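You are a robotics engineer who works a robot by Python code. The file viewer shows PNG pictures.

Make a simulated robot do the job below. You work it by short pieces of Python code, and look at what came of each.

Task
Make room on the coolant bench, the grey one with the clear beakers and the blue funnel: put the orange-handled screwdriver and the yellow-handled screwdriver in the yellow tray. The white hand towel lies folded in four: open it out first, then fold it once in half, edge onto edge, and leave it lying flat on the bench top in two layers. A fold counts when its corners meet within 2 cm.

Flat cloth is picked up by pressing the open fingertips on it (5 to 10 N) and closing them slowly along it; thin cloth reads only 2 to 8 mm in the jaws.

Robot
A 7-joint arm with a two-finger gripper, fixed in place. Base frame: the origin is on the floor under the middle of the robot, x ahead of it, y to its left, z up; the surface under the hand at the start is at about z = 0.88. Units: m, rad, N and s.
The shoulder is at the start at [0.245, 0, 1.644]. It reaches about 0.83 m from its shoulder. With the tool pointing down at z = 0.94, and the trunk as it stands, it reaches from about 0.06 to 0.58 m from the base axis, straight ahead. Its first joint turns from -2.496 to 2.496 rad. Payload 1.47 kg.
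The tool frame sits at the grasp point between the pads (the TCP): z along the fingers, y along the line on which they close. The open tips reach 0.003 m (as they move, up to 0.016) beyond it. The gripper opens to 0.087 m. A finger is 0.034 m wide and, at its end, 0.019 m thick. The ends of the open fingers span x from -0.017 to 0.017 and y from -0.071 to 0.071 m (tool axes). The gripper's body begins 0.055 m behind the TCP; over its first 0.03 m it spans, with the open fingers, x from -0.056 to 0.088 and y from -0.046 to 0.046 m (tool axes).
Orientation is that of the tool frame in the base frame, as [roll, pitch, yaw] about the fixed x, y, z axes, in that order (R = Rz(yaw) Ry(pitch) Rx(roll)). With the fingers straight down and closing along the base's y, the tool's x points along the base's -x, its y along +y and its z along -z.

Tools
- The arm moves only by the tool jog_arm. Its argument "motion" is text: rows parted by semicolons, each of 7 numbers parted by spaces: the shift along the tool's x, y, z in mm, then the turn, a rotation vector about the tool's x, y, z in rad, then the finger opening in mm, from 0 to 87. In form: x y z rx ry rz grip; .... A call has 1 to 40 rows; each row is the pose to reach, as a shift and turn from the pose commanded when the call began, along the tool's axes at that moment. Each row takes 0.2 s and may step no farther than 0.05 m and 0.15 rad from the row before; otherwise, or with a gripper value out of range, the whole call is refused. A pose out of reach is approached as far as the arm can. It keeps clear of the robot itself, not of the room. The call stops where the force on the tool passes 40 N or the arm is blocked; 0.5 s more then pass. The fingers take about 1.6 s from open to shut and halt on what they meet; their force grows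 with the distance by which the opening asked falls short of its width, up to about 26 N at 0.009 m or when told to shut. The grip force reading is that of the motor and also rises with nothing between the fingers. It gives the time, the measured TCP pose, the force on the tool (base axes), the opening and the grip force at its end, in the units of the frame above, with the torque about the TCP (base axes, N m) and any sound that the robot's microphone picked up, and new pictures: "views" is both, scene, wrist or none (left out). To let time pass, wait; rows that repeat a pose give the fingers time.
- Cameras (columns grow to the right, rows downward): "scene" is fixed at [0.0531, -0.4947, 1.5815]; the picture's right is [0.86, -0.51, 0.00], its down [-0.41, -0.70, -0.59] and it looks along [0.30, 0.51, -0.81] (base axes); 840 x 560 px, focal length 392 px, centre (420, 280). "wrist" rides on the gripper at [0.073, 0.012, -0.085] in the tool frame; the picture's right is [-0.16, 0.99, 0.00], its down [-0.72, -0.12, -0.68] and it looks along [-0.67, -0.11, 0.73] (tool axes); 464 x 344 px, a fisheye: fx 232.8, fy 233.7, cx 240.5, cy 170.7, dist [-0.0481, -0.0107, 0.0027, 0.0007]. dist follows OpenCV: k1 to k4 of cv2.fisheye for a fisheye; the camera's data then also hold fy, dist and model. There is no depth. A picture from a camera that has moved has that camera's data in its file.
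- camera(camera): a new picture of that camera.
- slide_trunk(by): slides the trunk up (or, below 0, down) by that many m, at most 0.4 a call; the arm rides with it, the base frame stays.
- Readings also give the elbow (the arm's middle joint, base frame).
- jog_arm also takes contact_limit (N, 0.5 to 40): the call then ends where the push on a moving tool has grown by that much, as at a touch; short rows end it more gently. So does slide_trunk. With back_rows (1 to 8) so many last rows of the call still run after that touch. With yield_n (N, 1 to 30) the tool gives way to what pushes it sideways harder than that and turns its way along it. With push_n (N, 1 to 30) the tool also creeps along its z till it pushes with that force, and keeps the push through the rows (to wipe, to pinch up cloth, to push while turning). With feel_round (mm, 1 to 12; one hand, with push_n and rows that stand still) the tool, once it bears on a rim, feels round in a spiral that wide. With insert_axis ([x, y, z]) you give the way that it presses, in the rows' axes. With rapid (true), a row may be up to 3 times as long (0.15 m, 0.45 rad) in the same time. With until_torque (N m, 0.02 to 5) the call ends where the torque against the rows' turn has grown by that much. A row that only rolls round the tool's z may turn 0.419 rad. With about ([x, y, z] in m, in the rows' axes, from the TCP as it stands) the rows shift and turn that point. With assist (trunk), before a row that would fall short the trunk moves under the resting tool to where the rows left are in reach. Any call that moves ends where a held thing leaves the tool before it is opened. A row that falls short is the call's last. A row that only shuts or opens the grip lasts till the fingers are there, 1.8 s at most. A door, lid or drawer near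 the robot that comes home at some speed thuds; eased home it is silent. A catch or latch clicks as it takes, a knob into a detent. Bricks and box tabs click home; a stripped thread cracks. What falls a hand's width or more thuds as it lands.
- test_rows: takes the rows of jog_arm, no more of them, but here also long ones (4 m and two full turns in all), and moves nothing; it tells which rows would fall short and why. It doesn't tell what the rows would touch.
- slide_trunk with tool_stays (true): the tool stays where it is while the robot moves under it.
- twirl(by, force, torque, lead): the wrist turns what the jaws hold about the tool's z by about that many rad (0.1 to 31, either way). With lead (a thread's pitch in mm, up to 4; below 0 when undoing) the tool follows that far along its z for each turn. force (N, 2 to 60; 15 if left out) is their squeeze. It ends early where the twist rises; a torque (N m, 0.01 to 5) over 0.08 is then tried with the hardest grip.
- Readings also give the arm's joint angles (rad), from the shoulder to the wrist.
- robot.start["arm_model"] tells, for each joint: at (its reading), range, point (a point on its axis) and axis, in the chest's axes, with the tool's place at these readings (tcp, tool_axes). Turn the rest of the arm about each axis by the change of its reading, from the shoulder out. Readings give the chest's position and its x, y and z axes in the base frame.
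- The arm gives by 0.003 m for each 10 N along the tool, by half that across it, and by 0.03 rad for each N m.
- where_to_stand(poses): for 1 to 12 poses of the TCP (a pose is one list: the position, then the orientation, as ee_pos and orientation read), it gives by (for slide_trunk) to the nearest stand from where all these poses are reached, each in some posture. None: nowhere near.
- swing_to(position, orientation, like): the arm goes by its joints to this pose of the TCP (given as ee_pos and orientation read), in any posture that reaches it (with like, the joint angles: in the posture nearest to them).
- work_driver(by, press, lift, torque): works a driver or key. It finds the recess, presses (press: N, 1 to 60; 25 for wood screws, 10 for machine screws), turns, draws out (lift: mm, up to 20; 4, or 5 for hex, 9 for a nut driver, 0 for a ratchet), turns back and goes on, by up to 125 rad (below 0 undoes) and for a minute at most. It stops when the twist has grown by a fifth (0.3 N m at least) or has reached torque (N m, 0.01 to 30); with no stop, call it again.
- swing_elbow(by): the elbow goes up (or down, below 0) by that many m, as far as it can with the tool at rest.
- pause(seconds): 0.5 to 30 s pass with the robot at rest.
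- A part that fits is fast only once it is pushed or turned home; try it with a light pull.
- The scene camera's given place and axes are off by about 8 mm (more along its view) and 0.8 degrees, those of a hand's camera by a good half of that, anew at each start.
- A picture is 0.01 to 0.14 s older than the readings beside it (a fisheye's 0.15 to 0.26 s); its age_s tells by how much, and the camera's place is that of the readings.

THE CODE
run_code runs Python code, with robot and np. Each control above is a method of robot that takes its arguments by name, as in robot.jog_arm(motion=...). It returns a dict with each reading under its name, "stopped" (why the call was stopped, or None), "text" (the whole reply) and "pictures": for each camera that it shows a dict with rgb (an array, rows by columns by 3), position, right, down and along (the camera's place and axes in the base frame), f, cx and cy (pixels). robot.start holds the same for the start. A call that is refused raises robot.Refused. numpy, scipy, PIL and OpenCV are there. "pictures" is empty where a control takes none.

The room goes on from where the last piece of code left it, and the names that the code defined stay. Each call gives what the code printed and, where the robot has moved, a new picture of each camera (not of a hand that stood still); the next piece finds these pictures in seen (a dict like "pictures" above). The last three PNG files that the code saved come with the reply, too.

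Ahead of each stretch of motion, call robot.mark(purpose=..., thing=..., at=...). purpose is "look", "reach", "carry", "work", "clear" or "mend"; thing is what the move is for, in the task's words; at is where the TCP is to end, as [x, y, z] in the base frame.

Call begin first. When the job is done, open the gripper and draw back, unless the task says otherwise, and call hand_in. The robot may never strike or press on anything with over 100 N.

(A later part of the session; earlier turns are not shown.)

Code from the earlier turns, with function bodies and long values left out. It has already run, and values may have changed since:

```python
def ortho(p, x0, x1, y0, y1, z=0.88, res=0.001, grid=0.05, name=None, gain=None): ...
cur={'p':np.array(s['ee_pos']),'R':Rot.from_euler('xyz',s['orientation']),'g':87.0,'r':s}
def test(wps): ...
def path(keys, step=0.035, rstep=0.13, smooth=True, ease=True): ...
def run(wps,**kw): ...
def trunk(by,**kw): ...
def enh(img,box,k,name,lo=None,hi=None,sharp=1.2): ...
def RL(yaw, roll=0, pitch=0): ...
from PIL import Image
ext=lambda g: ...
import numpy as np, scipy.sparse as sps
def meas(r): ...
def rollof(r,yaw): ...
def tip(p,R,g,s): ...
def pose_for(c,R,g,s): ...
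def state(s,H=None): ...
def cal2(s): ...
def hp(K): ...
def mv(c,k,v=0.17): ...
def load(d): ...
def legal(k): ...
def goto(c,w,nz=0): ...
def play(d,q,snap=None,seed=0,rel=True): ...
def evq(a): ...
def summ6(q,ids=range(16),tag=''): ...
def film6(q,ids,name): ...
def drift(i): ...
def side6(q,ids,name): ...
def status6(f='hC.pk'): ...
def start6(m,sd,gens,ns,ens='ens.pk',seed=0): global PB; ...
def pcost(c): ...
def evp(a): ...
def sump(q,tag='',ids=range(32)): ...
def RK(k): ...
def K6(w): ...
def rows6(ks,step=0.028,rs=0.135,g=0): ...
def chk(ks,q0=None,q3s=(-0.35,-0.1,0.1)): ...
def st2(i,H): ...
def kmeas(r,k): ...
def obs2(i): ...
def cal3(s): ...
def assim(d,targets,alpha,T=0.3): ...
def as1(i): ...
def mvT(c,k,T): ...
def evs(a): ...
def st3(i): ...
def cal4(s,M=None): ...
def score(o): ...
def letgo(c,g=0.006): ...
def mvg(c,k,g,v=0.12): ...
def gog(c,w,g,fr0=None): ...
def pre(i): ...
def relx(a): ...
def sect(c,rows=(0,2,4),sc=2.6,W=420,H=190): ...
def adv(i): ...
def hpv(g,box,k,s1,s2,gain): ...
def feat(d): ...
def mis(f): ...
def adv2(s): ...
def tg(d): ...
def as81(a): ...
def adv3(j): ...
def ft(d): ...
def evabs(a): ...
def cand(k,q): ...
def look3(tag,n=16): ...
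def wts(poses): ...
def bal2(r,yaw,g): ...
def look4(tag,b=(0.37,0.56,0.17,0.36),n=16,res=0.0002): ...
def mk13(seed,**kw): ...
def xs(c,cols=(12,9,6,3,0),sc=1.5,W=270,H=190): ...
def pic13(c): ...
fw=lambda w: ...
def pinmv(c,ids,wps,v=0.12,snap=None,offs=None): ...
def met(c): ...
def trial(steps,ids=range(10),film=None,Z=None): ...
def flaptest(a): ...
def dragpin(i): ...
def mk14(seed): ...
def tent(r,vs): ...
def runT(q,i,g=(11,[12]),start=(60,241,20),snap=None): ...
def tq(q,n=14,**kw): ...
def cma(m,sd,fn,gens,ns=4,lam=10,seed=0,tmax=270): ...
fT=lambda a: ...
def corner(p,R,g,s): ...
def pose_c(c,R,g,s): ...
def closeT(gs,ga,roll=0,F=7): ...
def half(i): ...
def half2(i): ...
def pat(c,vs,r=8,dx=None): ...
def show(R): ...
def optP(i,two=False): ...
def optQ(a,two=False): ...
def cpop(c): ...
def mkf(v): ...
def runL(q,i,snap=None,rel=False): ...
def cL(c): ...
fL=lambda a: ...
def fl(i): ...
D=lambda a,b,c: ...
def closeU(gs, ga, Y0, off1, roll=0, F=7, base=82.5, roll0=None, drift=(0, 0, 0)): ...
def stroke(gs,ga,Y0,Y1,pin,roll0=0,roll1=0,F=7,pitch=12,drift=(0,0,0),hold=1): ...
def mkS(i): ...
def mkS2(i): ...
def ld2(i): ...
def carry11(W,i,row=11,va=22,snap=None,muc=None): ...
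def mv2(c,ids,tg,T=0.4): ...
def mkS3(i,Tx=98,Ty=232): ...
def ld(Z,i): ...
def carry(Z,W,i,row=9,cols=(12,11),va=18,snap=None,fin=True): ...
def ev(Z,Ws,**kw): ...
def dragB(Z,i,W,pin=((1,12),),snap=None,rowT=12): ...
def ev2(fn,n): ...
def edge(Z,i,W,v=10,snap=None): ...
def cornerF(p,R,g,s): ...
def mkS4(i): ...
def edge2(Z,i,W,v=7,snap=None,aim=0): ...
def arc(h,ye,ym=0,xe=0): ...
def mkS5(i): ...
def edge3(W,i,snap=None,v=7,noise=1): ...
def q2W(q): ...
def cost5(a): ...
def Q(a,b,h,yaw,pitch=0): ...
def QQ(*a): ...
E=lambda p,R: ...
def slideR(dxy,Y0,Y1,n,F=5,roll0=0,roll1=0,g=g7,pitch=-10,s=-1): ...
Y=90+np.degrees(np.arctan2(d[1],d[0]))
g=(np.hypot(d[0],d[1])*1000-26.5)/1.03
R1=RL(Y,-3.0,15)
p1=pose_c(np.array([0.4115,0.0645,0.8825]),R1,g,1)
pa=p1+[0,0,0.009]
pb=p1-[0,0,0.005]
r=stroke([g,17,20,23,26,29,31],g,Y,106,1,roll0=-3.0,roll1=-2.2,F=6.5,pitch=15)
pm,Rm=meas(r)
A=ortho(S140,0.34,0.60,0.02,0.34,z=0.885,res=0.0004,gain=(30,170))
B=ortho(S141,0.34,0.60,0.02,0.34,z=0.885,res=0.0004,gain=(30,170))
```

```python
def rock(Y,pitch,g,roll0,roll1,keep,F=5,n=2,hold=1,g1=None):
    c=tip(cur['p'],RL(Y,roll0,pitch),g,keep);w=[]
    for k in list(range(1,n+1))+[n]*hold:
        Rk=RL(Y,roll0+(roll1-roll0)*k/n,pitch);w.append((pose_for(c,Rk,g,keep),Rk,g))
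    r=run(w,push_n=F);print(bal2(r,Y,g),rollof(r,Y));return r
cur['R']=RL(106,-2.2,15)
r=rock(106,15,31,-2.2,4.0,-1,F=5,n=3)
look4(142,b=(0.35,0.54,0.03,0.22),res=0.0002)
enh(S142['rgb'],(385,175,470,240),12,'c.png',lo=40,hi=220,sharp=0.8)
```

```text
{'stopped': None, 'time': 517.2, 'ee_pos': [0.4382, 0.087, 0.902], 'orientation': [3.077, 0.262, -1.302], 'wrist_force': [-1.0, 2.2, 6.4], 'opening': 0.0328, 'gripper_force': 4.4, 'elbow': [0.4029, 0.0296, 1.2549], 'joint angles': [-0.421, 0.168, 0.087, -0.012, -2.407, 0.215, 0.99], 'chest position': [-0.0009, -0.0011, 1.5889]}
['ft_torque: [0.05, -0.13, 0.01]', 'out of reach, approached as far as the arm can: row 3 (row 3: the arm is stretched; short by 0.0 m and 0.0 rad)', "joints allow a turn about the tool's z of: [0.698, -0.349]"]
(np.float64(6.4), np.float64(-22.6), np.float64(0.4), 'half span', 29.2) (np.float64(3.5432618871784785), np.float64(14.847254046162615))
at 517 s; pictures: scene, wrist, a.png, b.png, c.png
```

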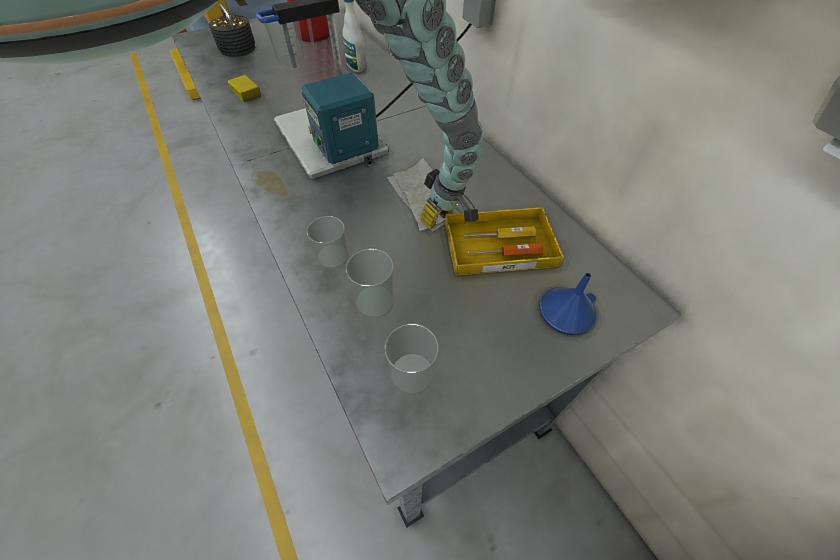

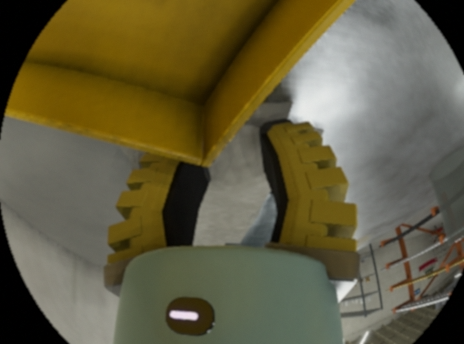

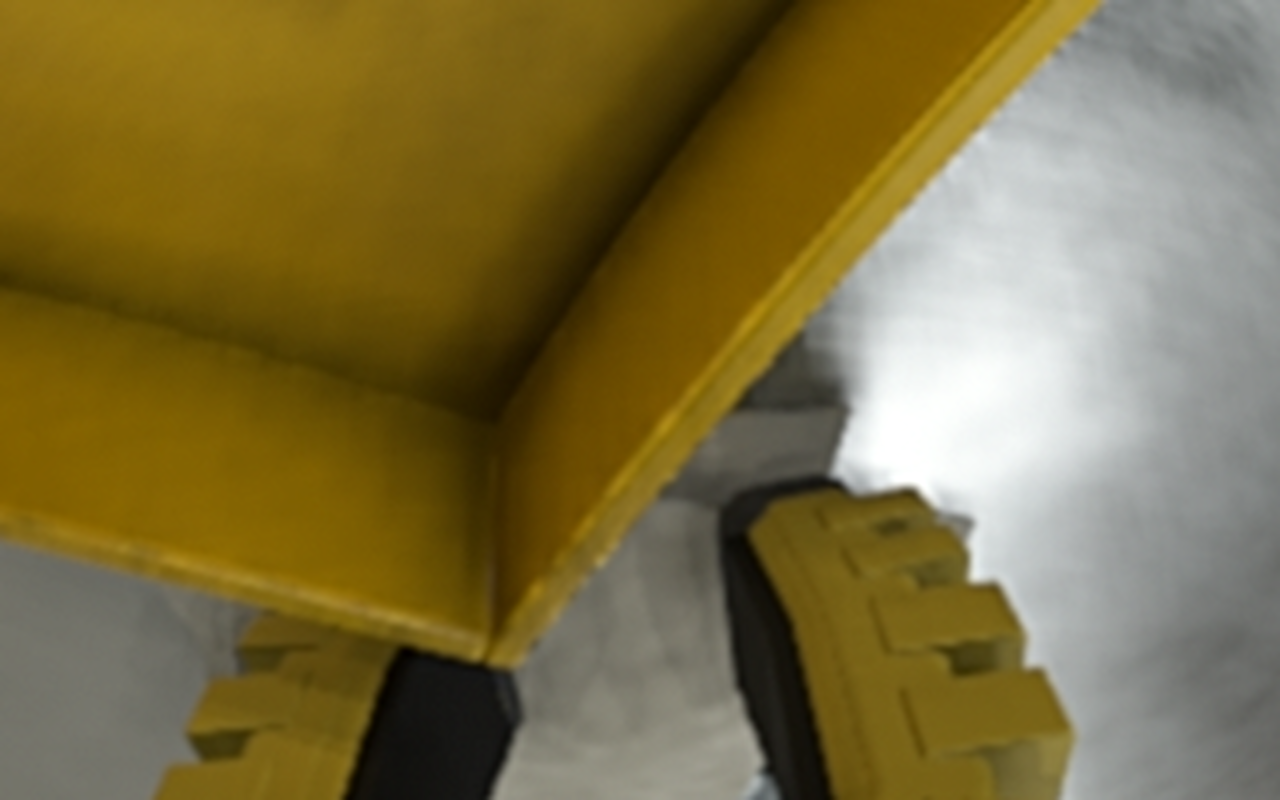

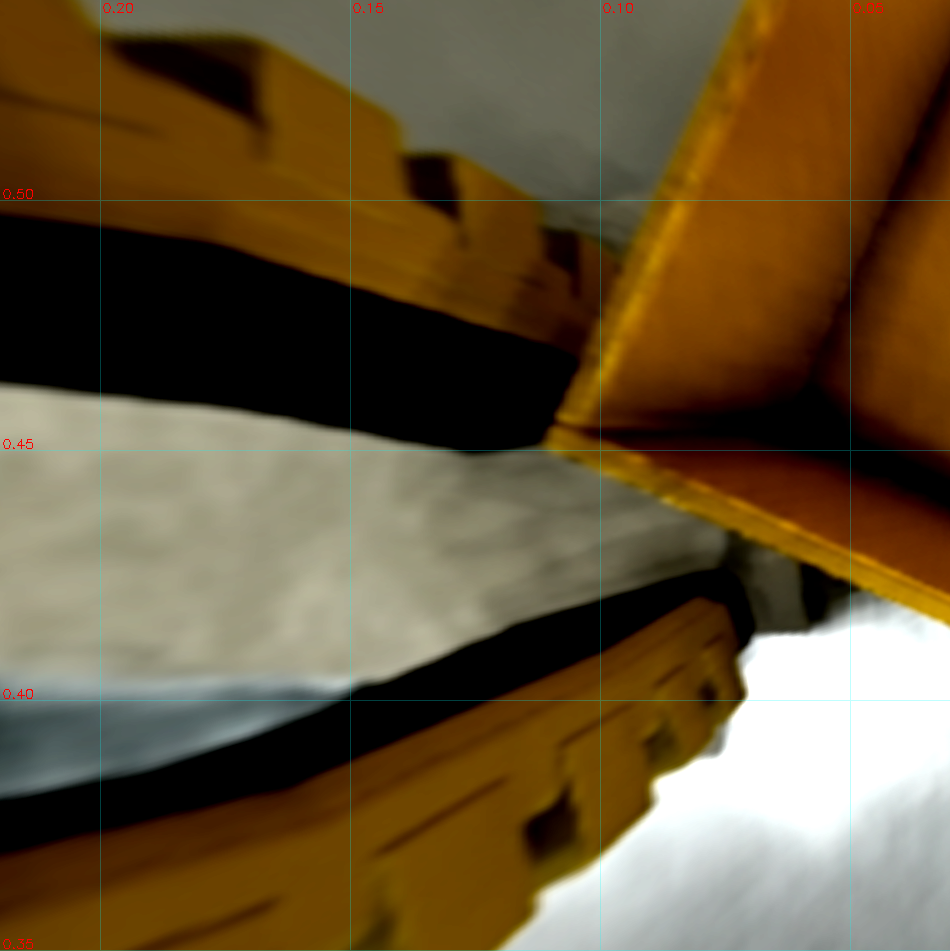

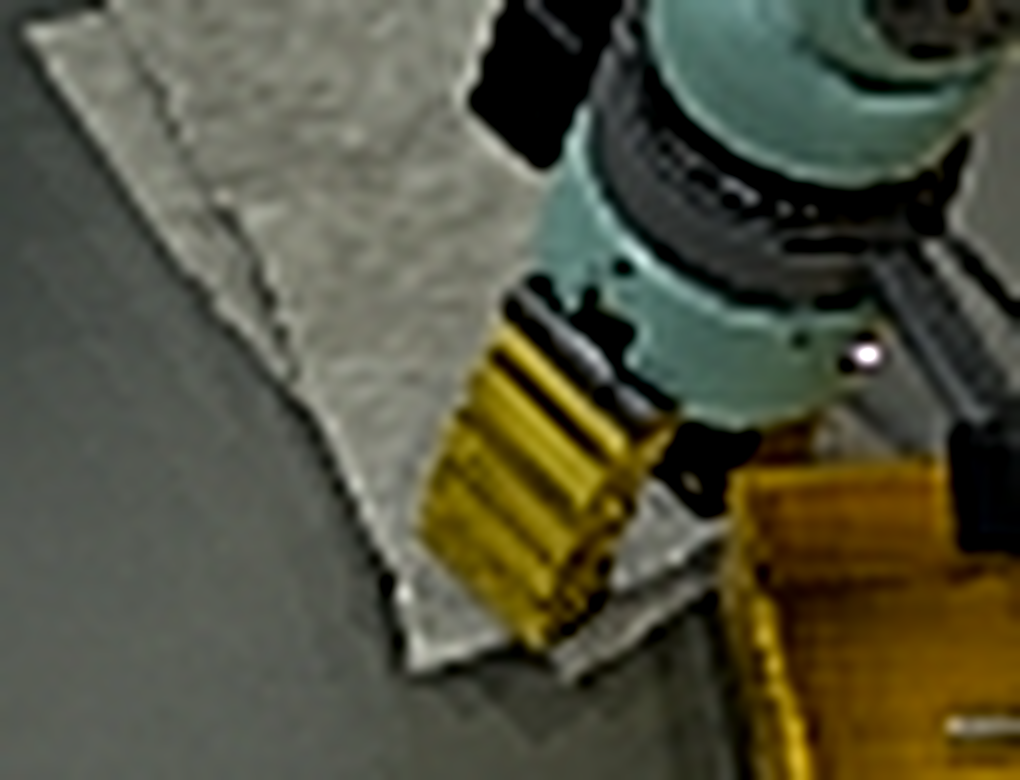

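```python
robot.mark(purpose='work',thing='white hand towel',at=[0.424,0.109,0.902])
R2=RL(106,3.0,15);p0=cur['p'].copy();d=np.array([-0.014,0.022,0])
w=[(p0+d*f,R2,31) for f in (0.1,0.25,0.42,0.6,0.77,0.92,1,1)];print(test(w))
r=run(w,push_n=5);print(bal2(r,106,31),rollof(r,106))
look4(143,b=(0.35,0.54,0.03,0.22),res=0.0002)
Image.fromarray(ortho(S143,0.34,0.60,0.02,0.36,z=0.885,res=0.0004,gain=(30,170))).save('c.png')
```

```text
every row is in reach
{'stopped': 'stopped in row 1: the held thing left the tool; the commanded pose is now the measured one', 'time': 517.9, 'ee_pos': [0.4385, 0.0857, 0.9024], 'orientation': [3.083, 0.261, -1.299], 'wrist_force': [0.1, 0.0, 5.1], 'opening': 0.0328, 'gripper_force': 3.5, 'elbow': [0.4029, 0.0296, 1.2549], 'joint angles': [-0.429, 0.168, 0.091, -0.014, -2.389, 0.213, 0.977], 'chest position': [-0.001, -0.0012, 1.589]}
['ft_torque: [-0.02, -0.11, 0.02]', "joints allow a turn about the tool's z of: [1.92, -4.014]", 'stopped in row 1: the held thing left the tool; the commanded pose is now the measured one']
(np.float64(5.1), np.float64(-19.4), np.float64(-0.1), 'half span', 29.2) (np.float64(3.2450460035438744), np.float64(14.784228363041962))
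at 518 s; pictures: scene, wrist, a.png, b.png, c.png
```

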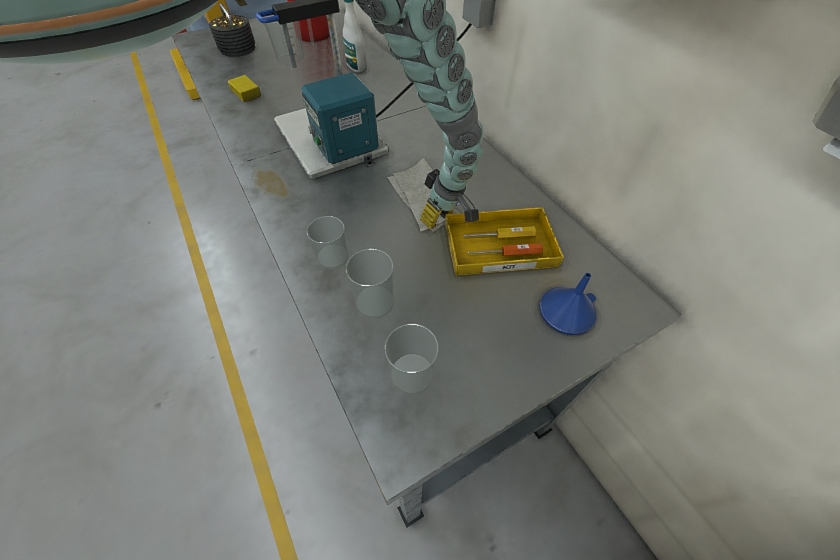

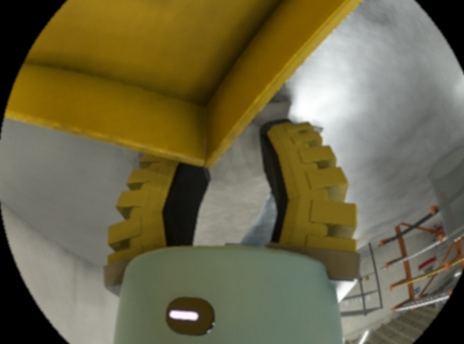

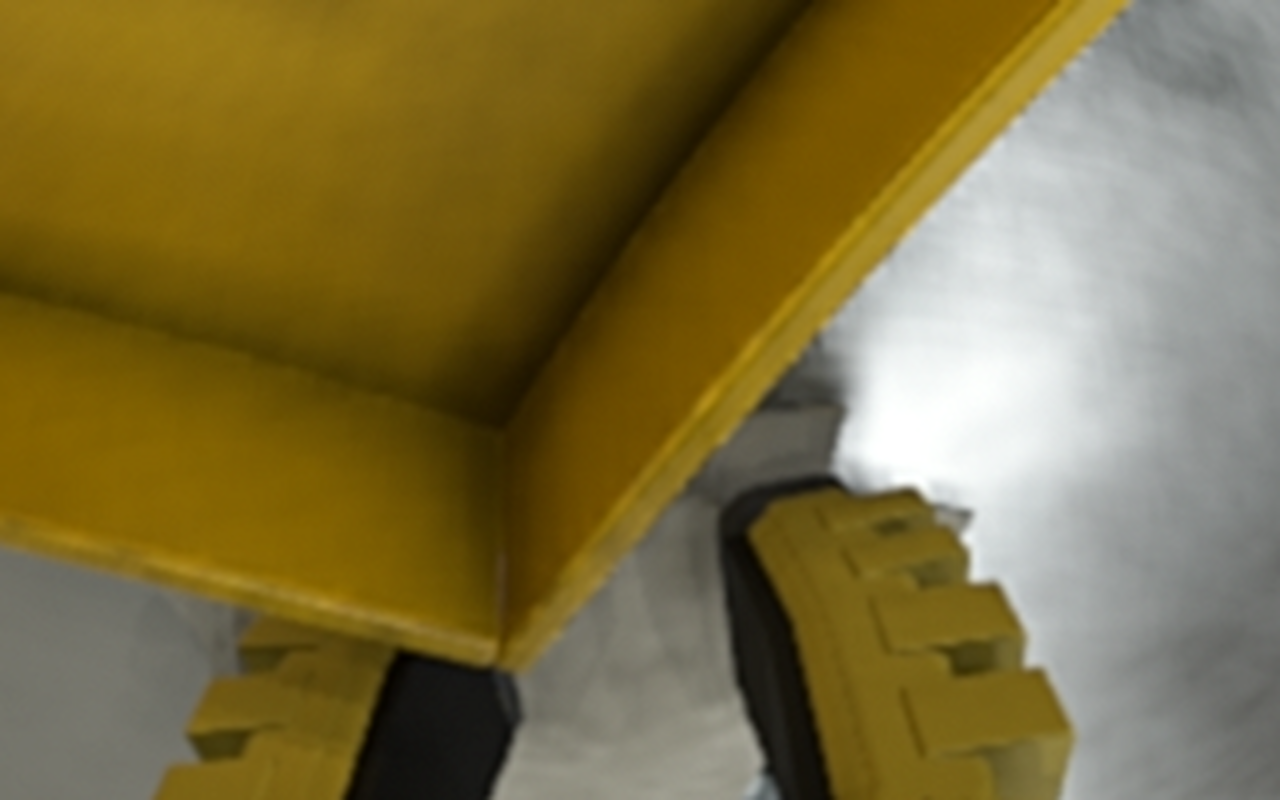

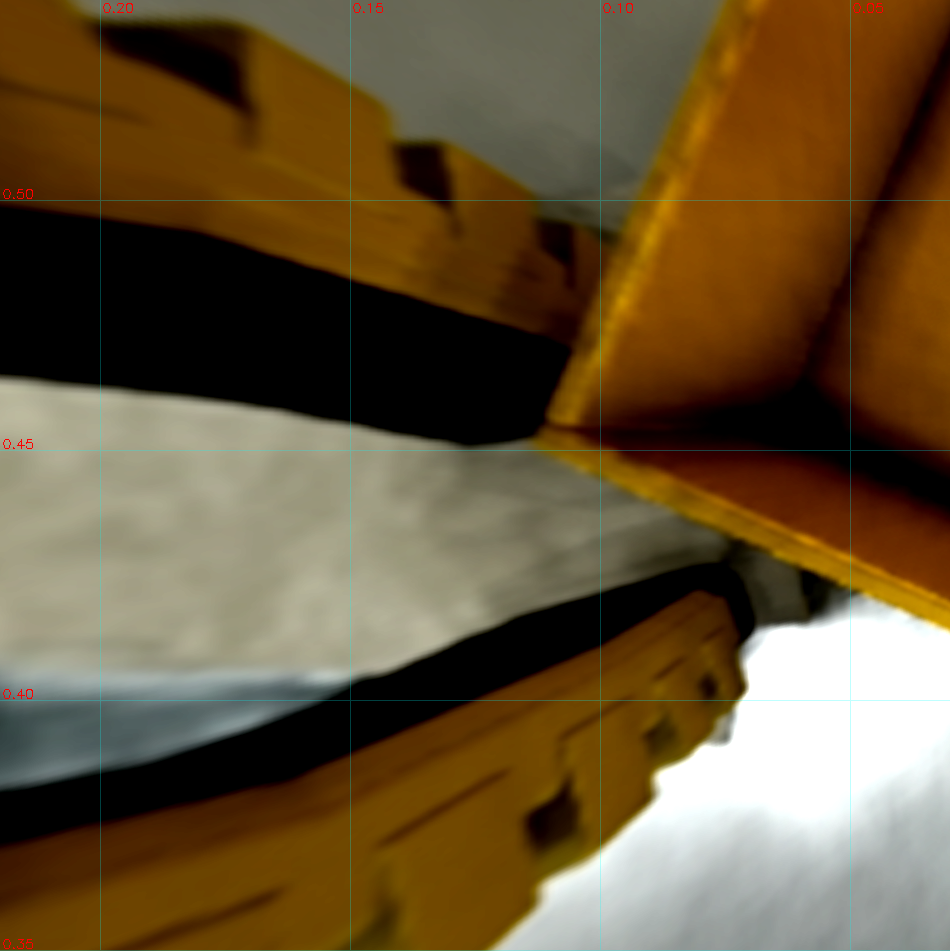

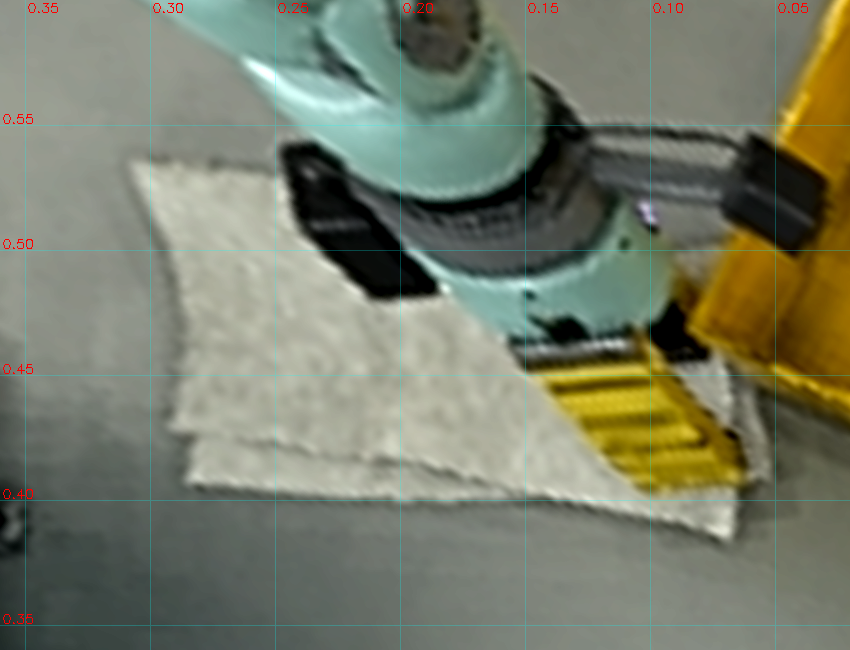

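```python
R2=RL(106,3.0,15);p0=cur['p'].copy();d=np.array([-0.014,0.022,0])
w=[(p0+d*f,R2,31) for f in (0.1,0.25,0.42,0.6,0.77,0.92,1,1)]
r=run(w,push_n=5);print(bal2(r,106,31),rollof(r,106))
look4(143,b=(0.35,0.54,0.03,0.22),res=0.0002)
Image.fromarray(ortho(S143,0.34,0.60,0.02,0.36,z=0.885,res=0.0004,gain=(30,170))).save('c.png')
```

```text
{'stopped': 'stopped in row 5: the held thing left the tool; the commanded pose is now the measured one', 'time': 519.4, 'ee_pos': [0.4317, 0.0938, 0.9017], 'orientation': [3.084, 0.261, -1.308], 'wrist_force': [0.0, -0.5, 1.1], 'opening': 0.0328, 'gripper_force': 4.3, 'elbow': [0.4128, 0.039, 1.2575], 'joint angles': [-0.415, 0.202, 0.072, -0.073, -2.295, 0.173, 0.846], 'chest position': [-0.0011, -0.0012, 1.589]}
['ft_torque: [0.01, -0.02, -0.02]', "joints allow a turn about the tool's z of: [2.094, -4.014]", 'stopped in row 5: the held thing left the tool; the commanded pose is now the measured one']
(np.float64(1.1), np.float64(-22.0), np.float64(0.1), 'half span', 29.2) (np.float64(3.0546528155610995), np.float64(14.81275167927574))
at 519 s; pictures: scene, wrist, a.png, b.png, c.png
```

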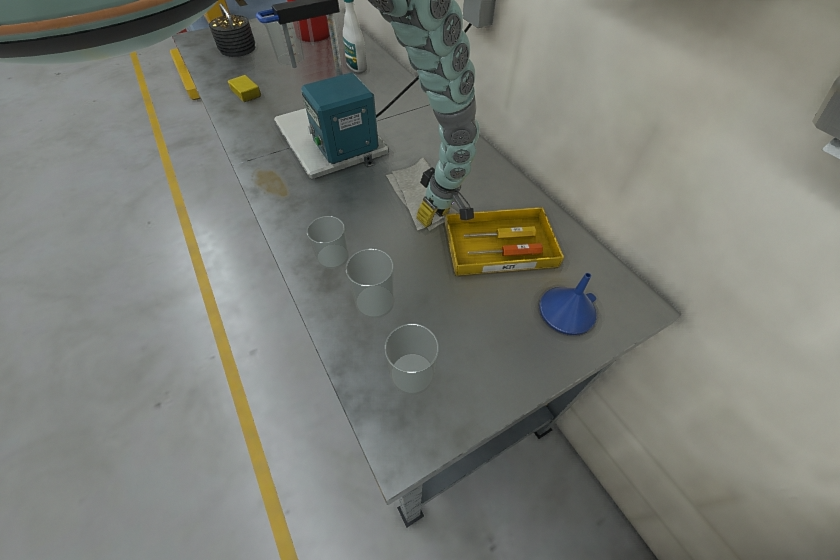

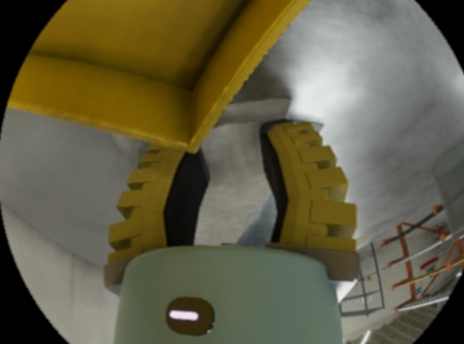

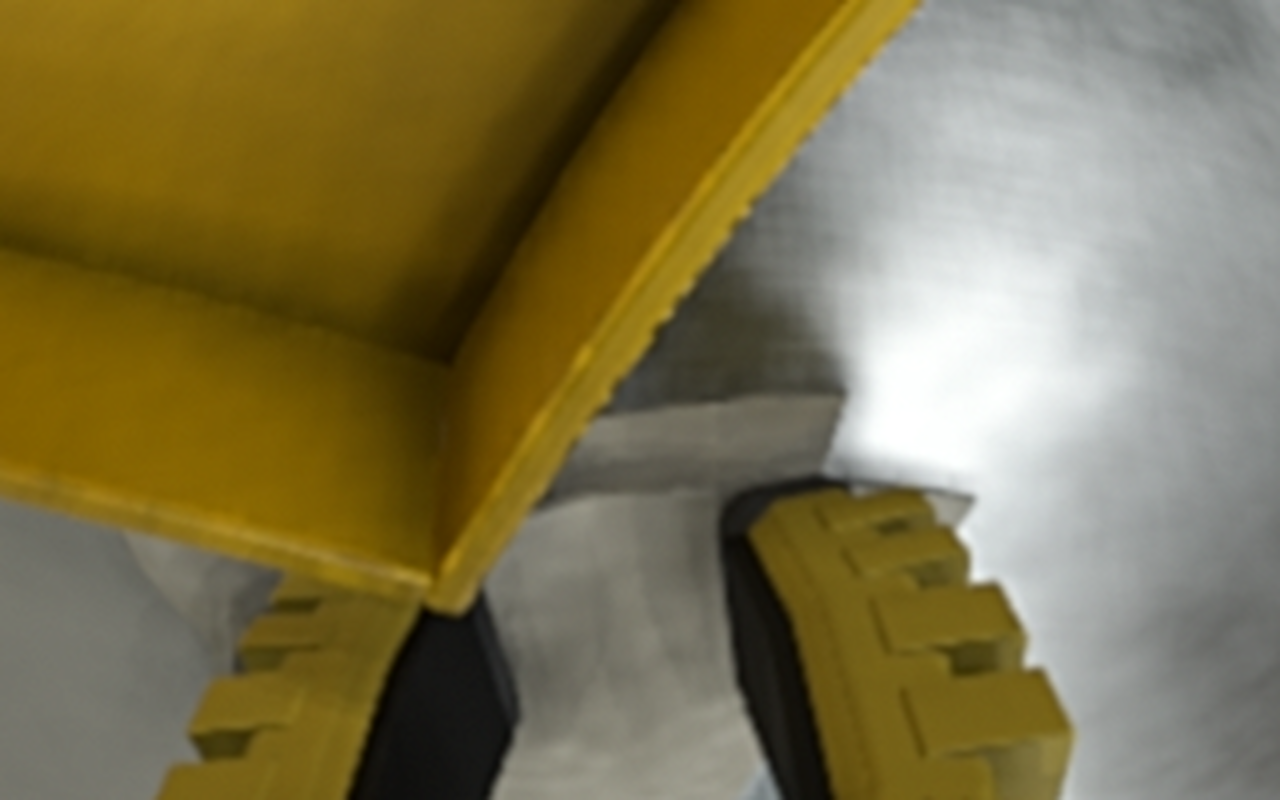

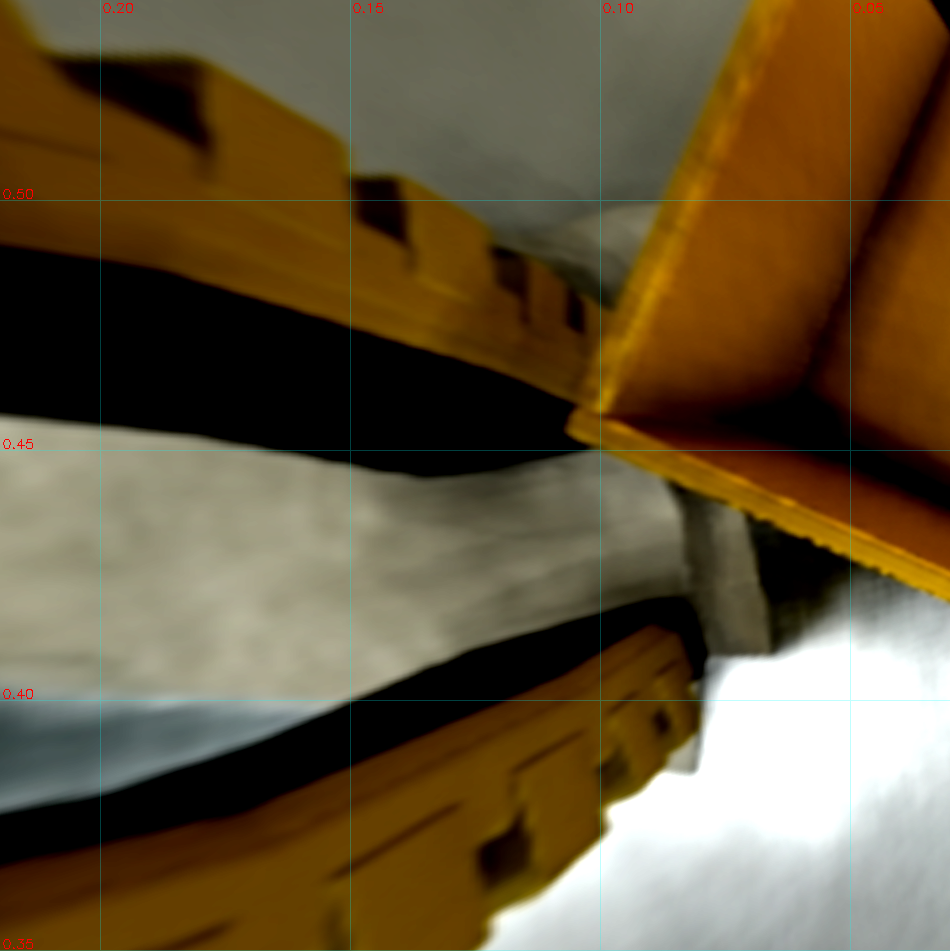

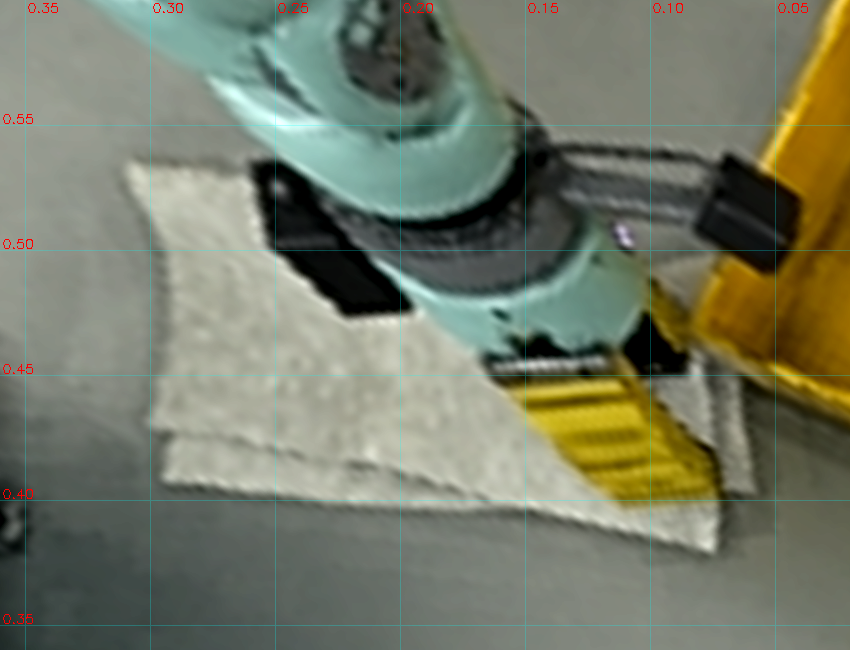

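```python
R2=RL(106,3.0,15);c0=tip(cur['p'],R2,31,-1);d=np.array([-0.009,0.014,0])
gs=[35,35,36,36,37,37,37];gl=[31]+gs[:-1]
w=[(pose_for(c0+d*f,R2,a,-1),R2,b) for f,a,b in zip((0.0,0.2,0.45,0.7,0.9,1,1),gl,gs)]
r=run(w,push_n=5);print(bal2(r,106,37),rollof(r,106))
look4(144,b=(0.35,0.54,0.03,0.22),res=0.0002)
Image.fromarray(ortho(S144,0.34,0.60,0.02,0.36,z=0.885,res=0.0004,gain=(30,170))).save('c.png')
```

```text
{'stopped': None, 'time': 521.0, 'ee_pos': [0.42, 0.1064, 0.9019], 'orientation': [3.088, 0.258, -1.309], 'wrist_force': [-0.1, -0.6, 1.8], 'opening': 0.0389, 'gripper_force': 5.0, 'elbow': [0.4141, 0.049, 1.2623], 'joint angles': [-0.372, 0.22, 0.035, -0.108, -2.244, 0.136, 0.77], 'chest position': [-0.001, -0.0012, 1.589]}
['ft_torque: [0.0, -0.14, -0.01]', "joints allow a turn about the tool's z of: [2.269, -4.014]"]
(np.float64(1.8), np.float64(-77.0), np.float64(0.3), 'half span', 32.3) (np.float64(2.8138828886941125), np.float64(14.64922174740875))
at 521 s; pictures: scene, wrist, a.png, b.png, c.png
```

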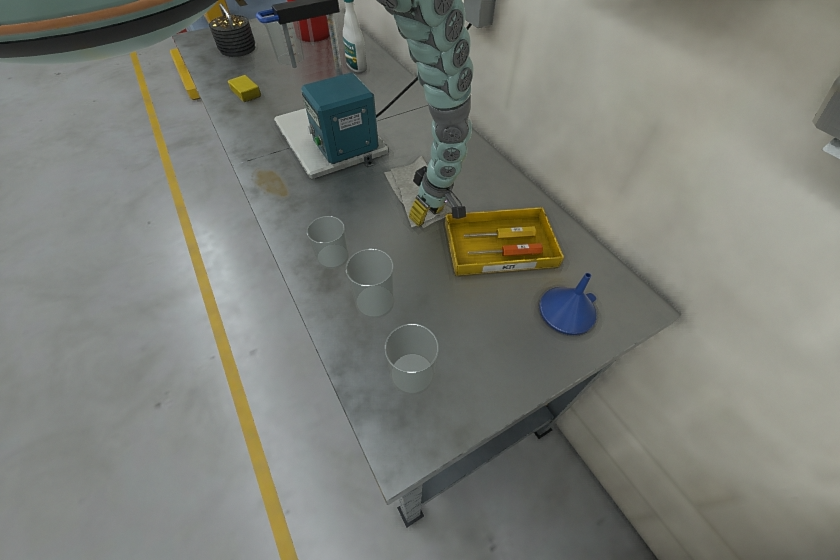

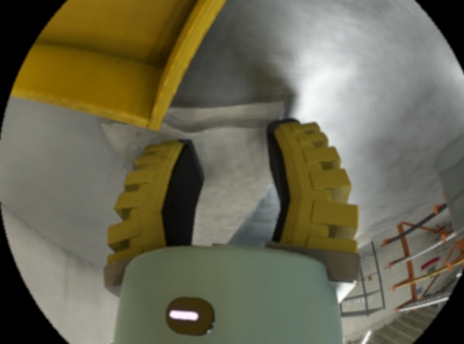

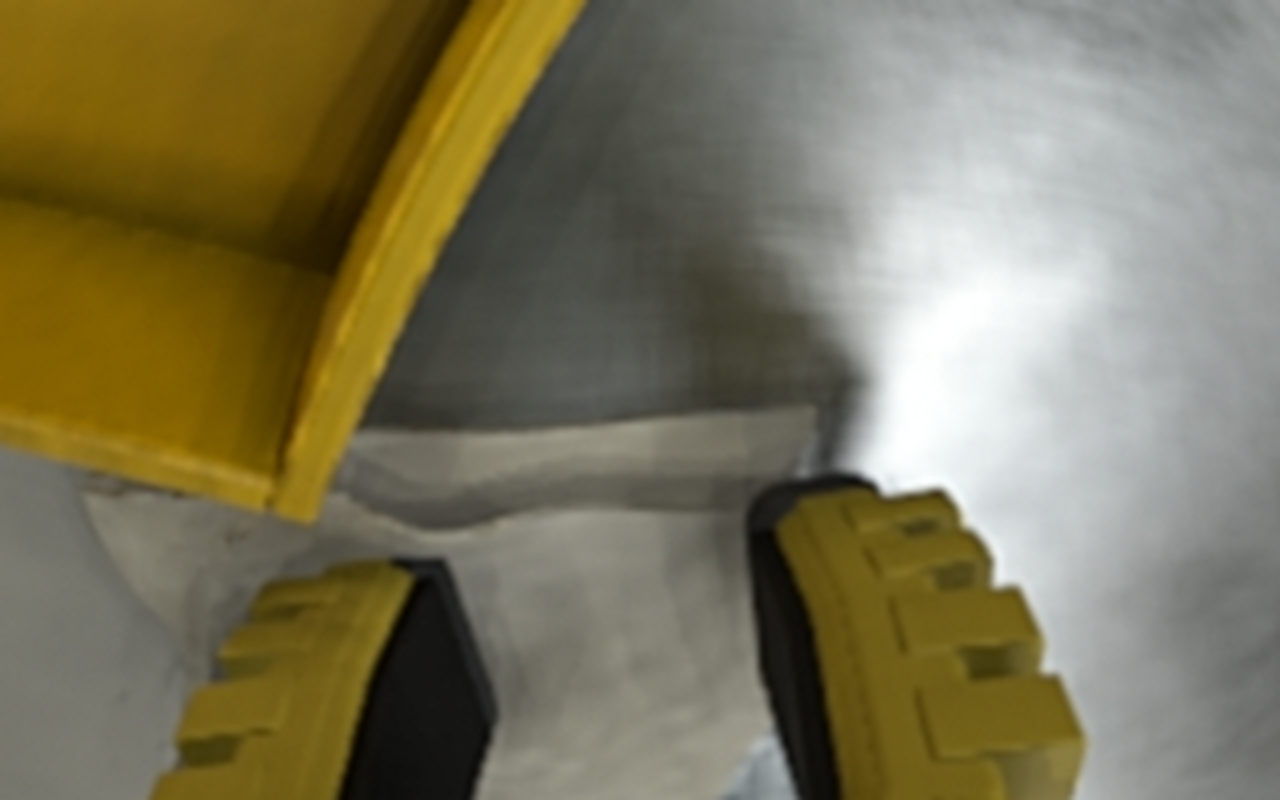

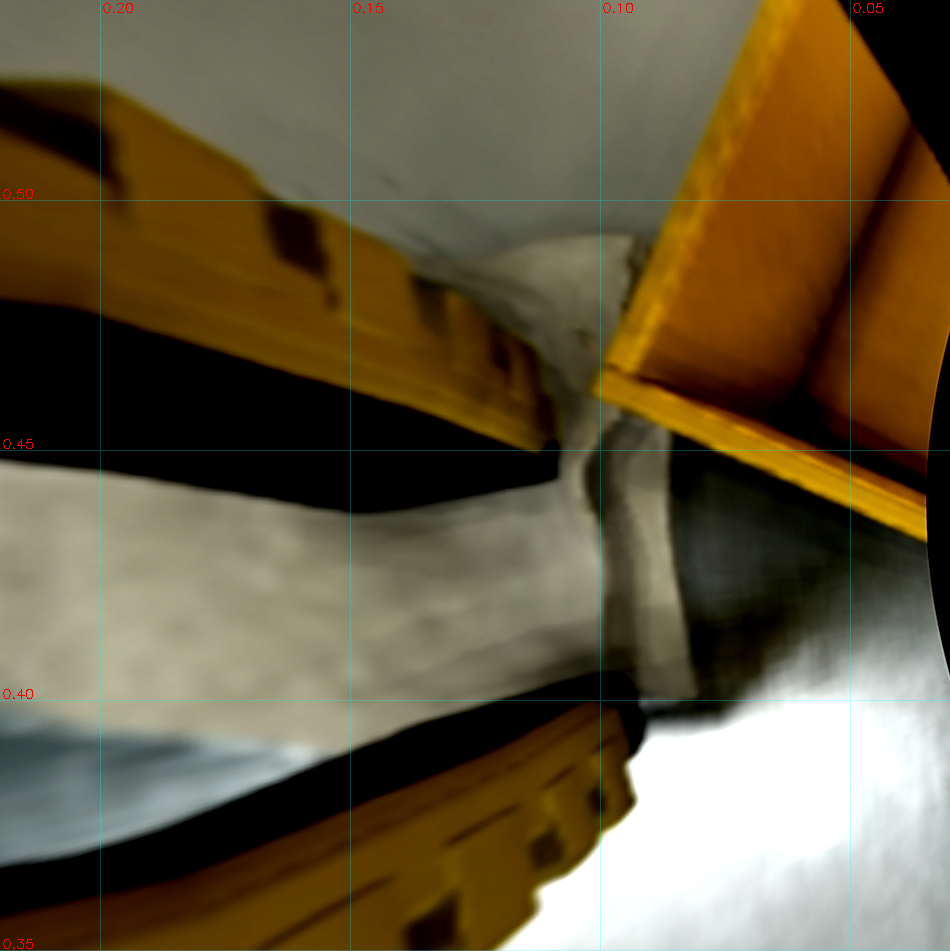

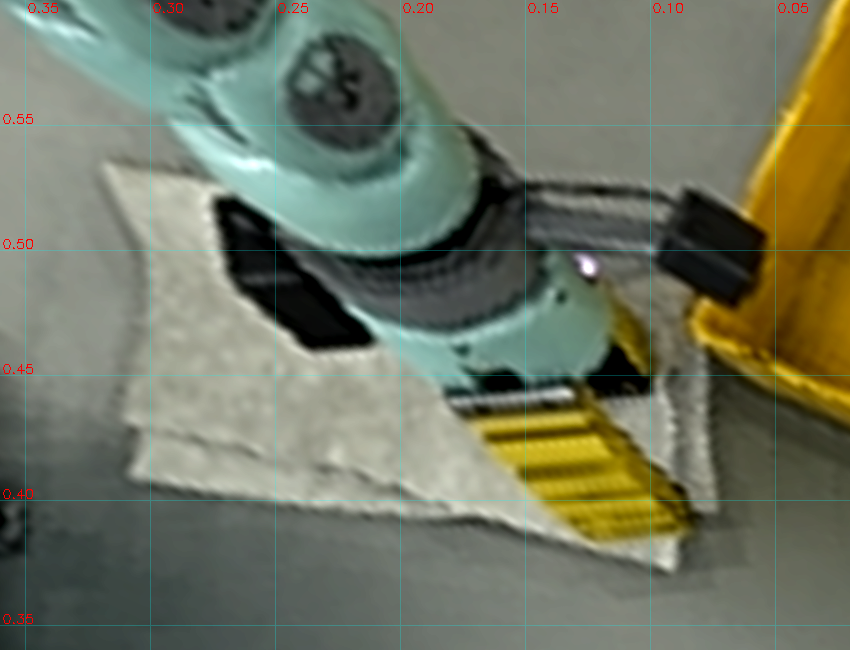

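```python
def pose_F(c,R,g,s): return np.array(c)-R.apply([-0.017,s*(0.0265+1.03*g/1000)/2,ext(g)])
def strokeF(gs,ga,Y0,Y1,pin,roll0=0,roll1=0,F=7,pitch=-12,drift=(0,0,0),hold=1):
    p0=cur['p'].copy();cf=cornerF(p0,RL(Y0,roll0,pitch),ga,pin);wps=[]
    gs=list(gs)+[gs[-1]]*hold;prev=[ga]+gs[:-1]
    for g,gl in zip(gs,prev):
        f=(gl-ga)/(gs[-1]-ga);Yk=Y0+(Y1-Y0)*f;Rk=RL(Yk,roll0+(roll1-roll0)*f,pitch);wps.append((pose_F(cf+np.array(drift)*f,Rk,gl,pin),Rk,g))
    r=run(wps,push_n=F);print(bal2(r,Y1,gs[-1]),rollof(r,Y1));return r
def plan(start,keys,**kw):
    save=dict(cur);cur['p'],cur['R'],cur['g']=start;w=path(keys,**kw);cur.update(save);return w
cp=np.array([0.408,0.096,0.8805]);Y=110;g=15
R1=RL(Y,-2.8,-12);p1=pose_F(cp,R1,g,1);print(p1,cornerF(p1,R1,g,-1))
robot.mark(purpose='work',thing='white hand towel',at=[float(v) for v in p1])
p0=cur['p'].copy()
wl=[(p0+[0,0,0.005],cur['R'],41),(p0+[0,0,0.012],cur['R'],41)]
ph=p1+[0,0,0.014]
w=wl+plan(wl[-1],[(0.5*(p0+p1)+[0,0,0.02],RL(108,0,1),26),(ph,R1,g)],rstep=0.12)
Re=RL(103,-2,-12);pe=pose_F(cp,Re,47,1)
t=test(w+[(p1-[0,0,0.003],R1,g),(pe-[0,0,0.003],Re,47)]);print(len(w),t)
if t.startswith('every'):
    r=run(w);print(r['stopped'],r['wrist_force'])
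    look4(145,b=(0.35,0.54,0.03,0.22),res=0.0002)
```

```text
[0.43129738 0.09043457 0.90117507] [0.44737304 0.11033062 0.88254925]
8 would fall short: row 10 (row 10: the arm is stretched; short by 0.005 m and 0.035 rad; the last pose is in reach with the trunk moved by -0.05 m; with assist the robot looks for a place from which the rows are in reach)
at 521 s; pictures: scene, wrist
```

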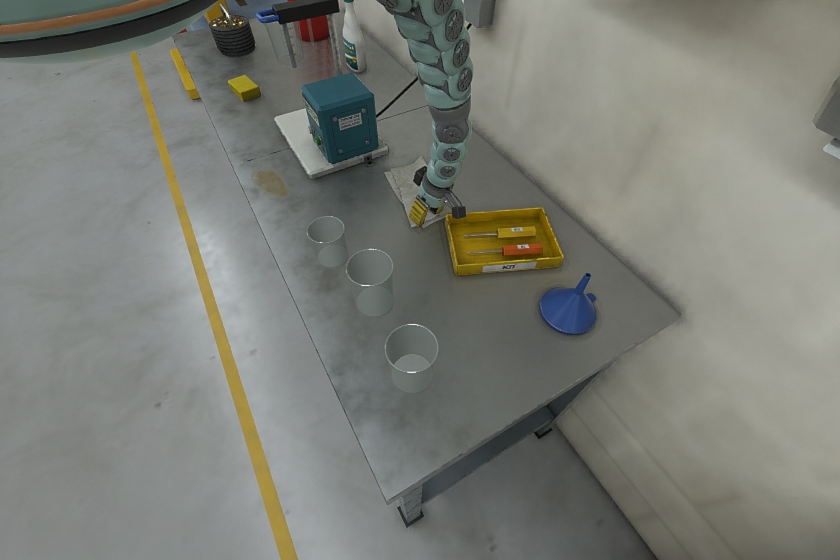

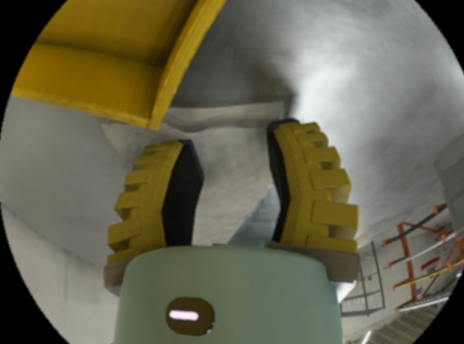

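```python
r=run(w);print(r['stopped'],r['wrist_force'])
r=trunk(-0.022,tool_stays=True)
print(test([(ph,R1,g),(p1-[0,0,0.003],R1,g),(pe-[0,0,0.003],Re,47)]))
look4(145,b=(0.35,0.54,0.03,0.22),res=0.0002)
```

```text
{'stopped': None, 'time': 523.3, 'ee_pos': [0.4308, 0.0913, 0.914], 'orientation': [-3.094, -0.206, -1.236], 'wrist_force': [0.3, 0.5, 0.0], 'opening': 0.017, 'gripper_force': 5.1, 'elbow': [0.4021, 0.115, 1.2814], 'joint angles': [-0.489, 0.267, -0.068, -0.185, -1.347, -0.105, 0.01], 'chest position': [-0.0011, -0.0012, 1.5892]}
['ft_torque: [-0.01, -0.01, 0.01]', "joints allow a turn about the tool's z of: [4.363, -2.967]"]
None [0.3, 0.5, 0.0]
{'stopped': None, 'time': 524.5, 'ee_pos': [0.4322, 0.0928, 0.9139], 'orientation': [-3.09, -0.204, -1.236], 'wrist_force': [-0.2, 0.3, 0.1], 'opening': 0.017, 'gripper_force': 5.0, 'elbow': [0.4204, 0.1314, 1.2824], 'joint angles': [-0.501, 0.318, -0.073, -0.257, -1.763, -0.101, 0.482], 'chest position': [-0.0013, 0.0013, 1.569]}
['ft_torque: [0.03, 0.03, -0.02]']
every row is in reach
at 525 s; pictures: scene, wrist, a.png, b.png, c.png
```

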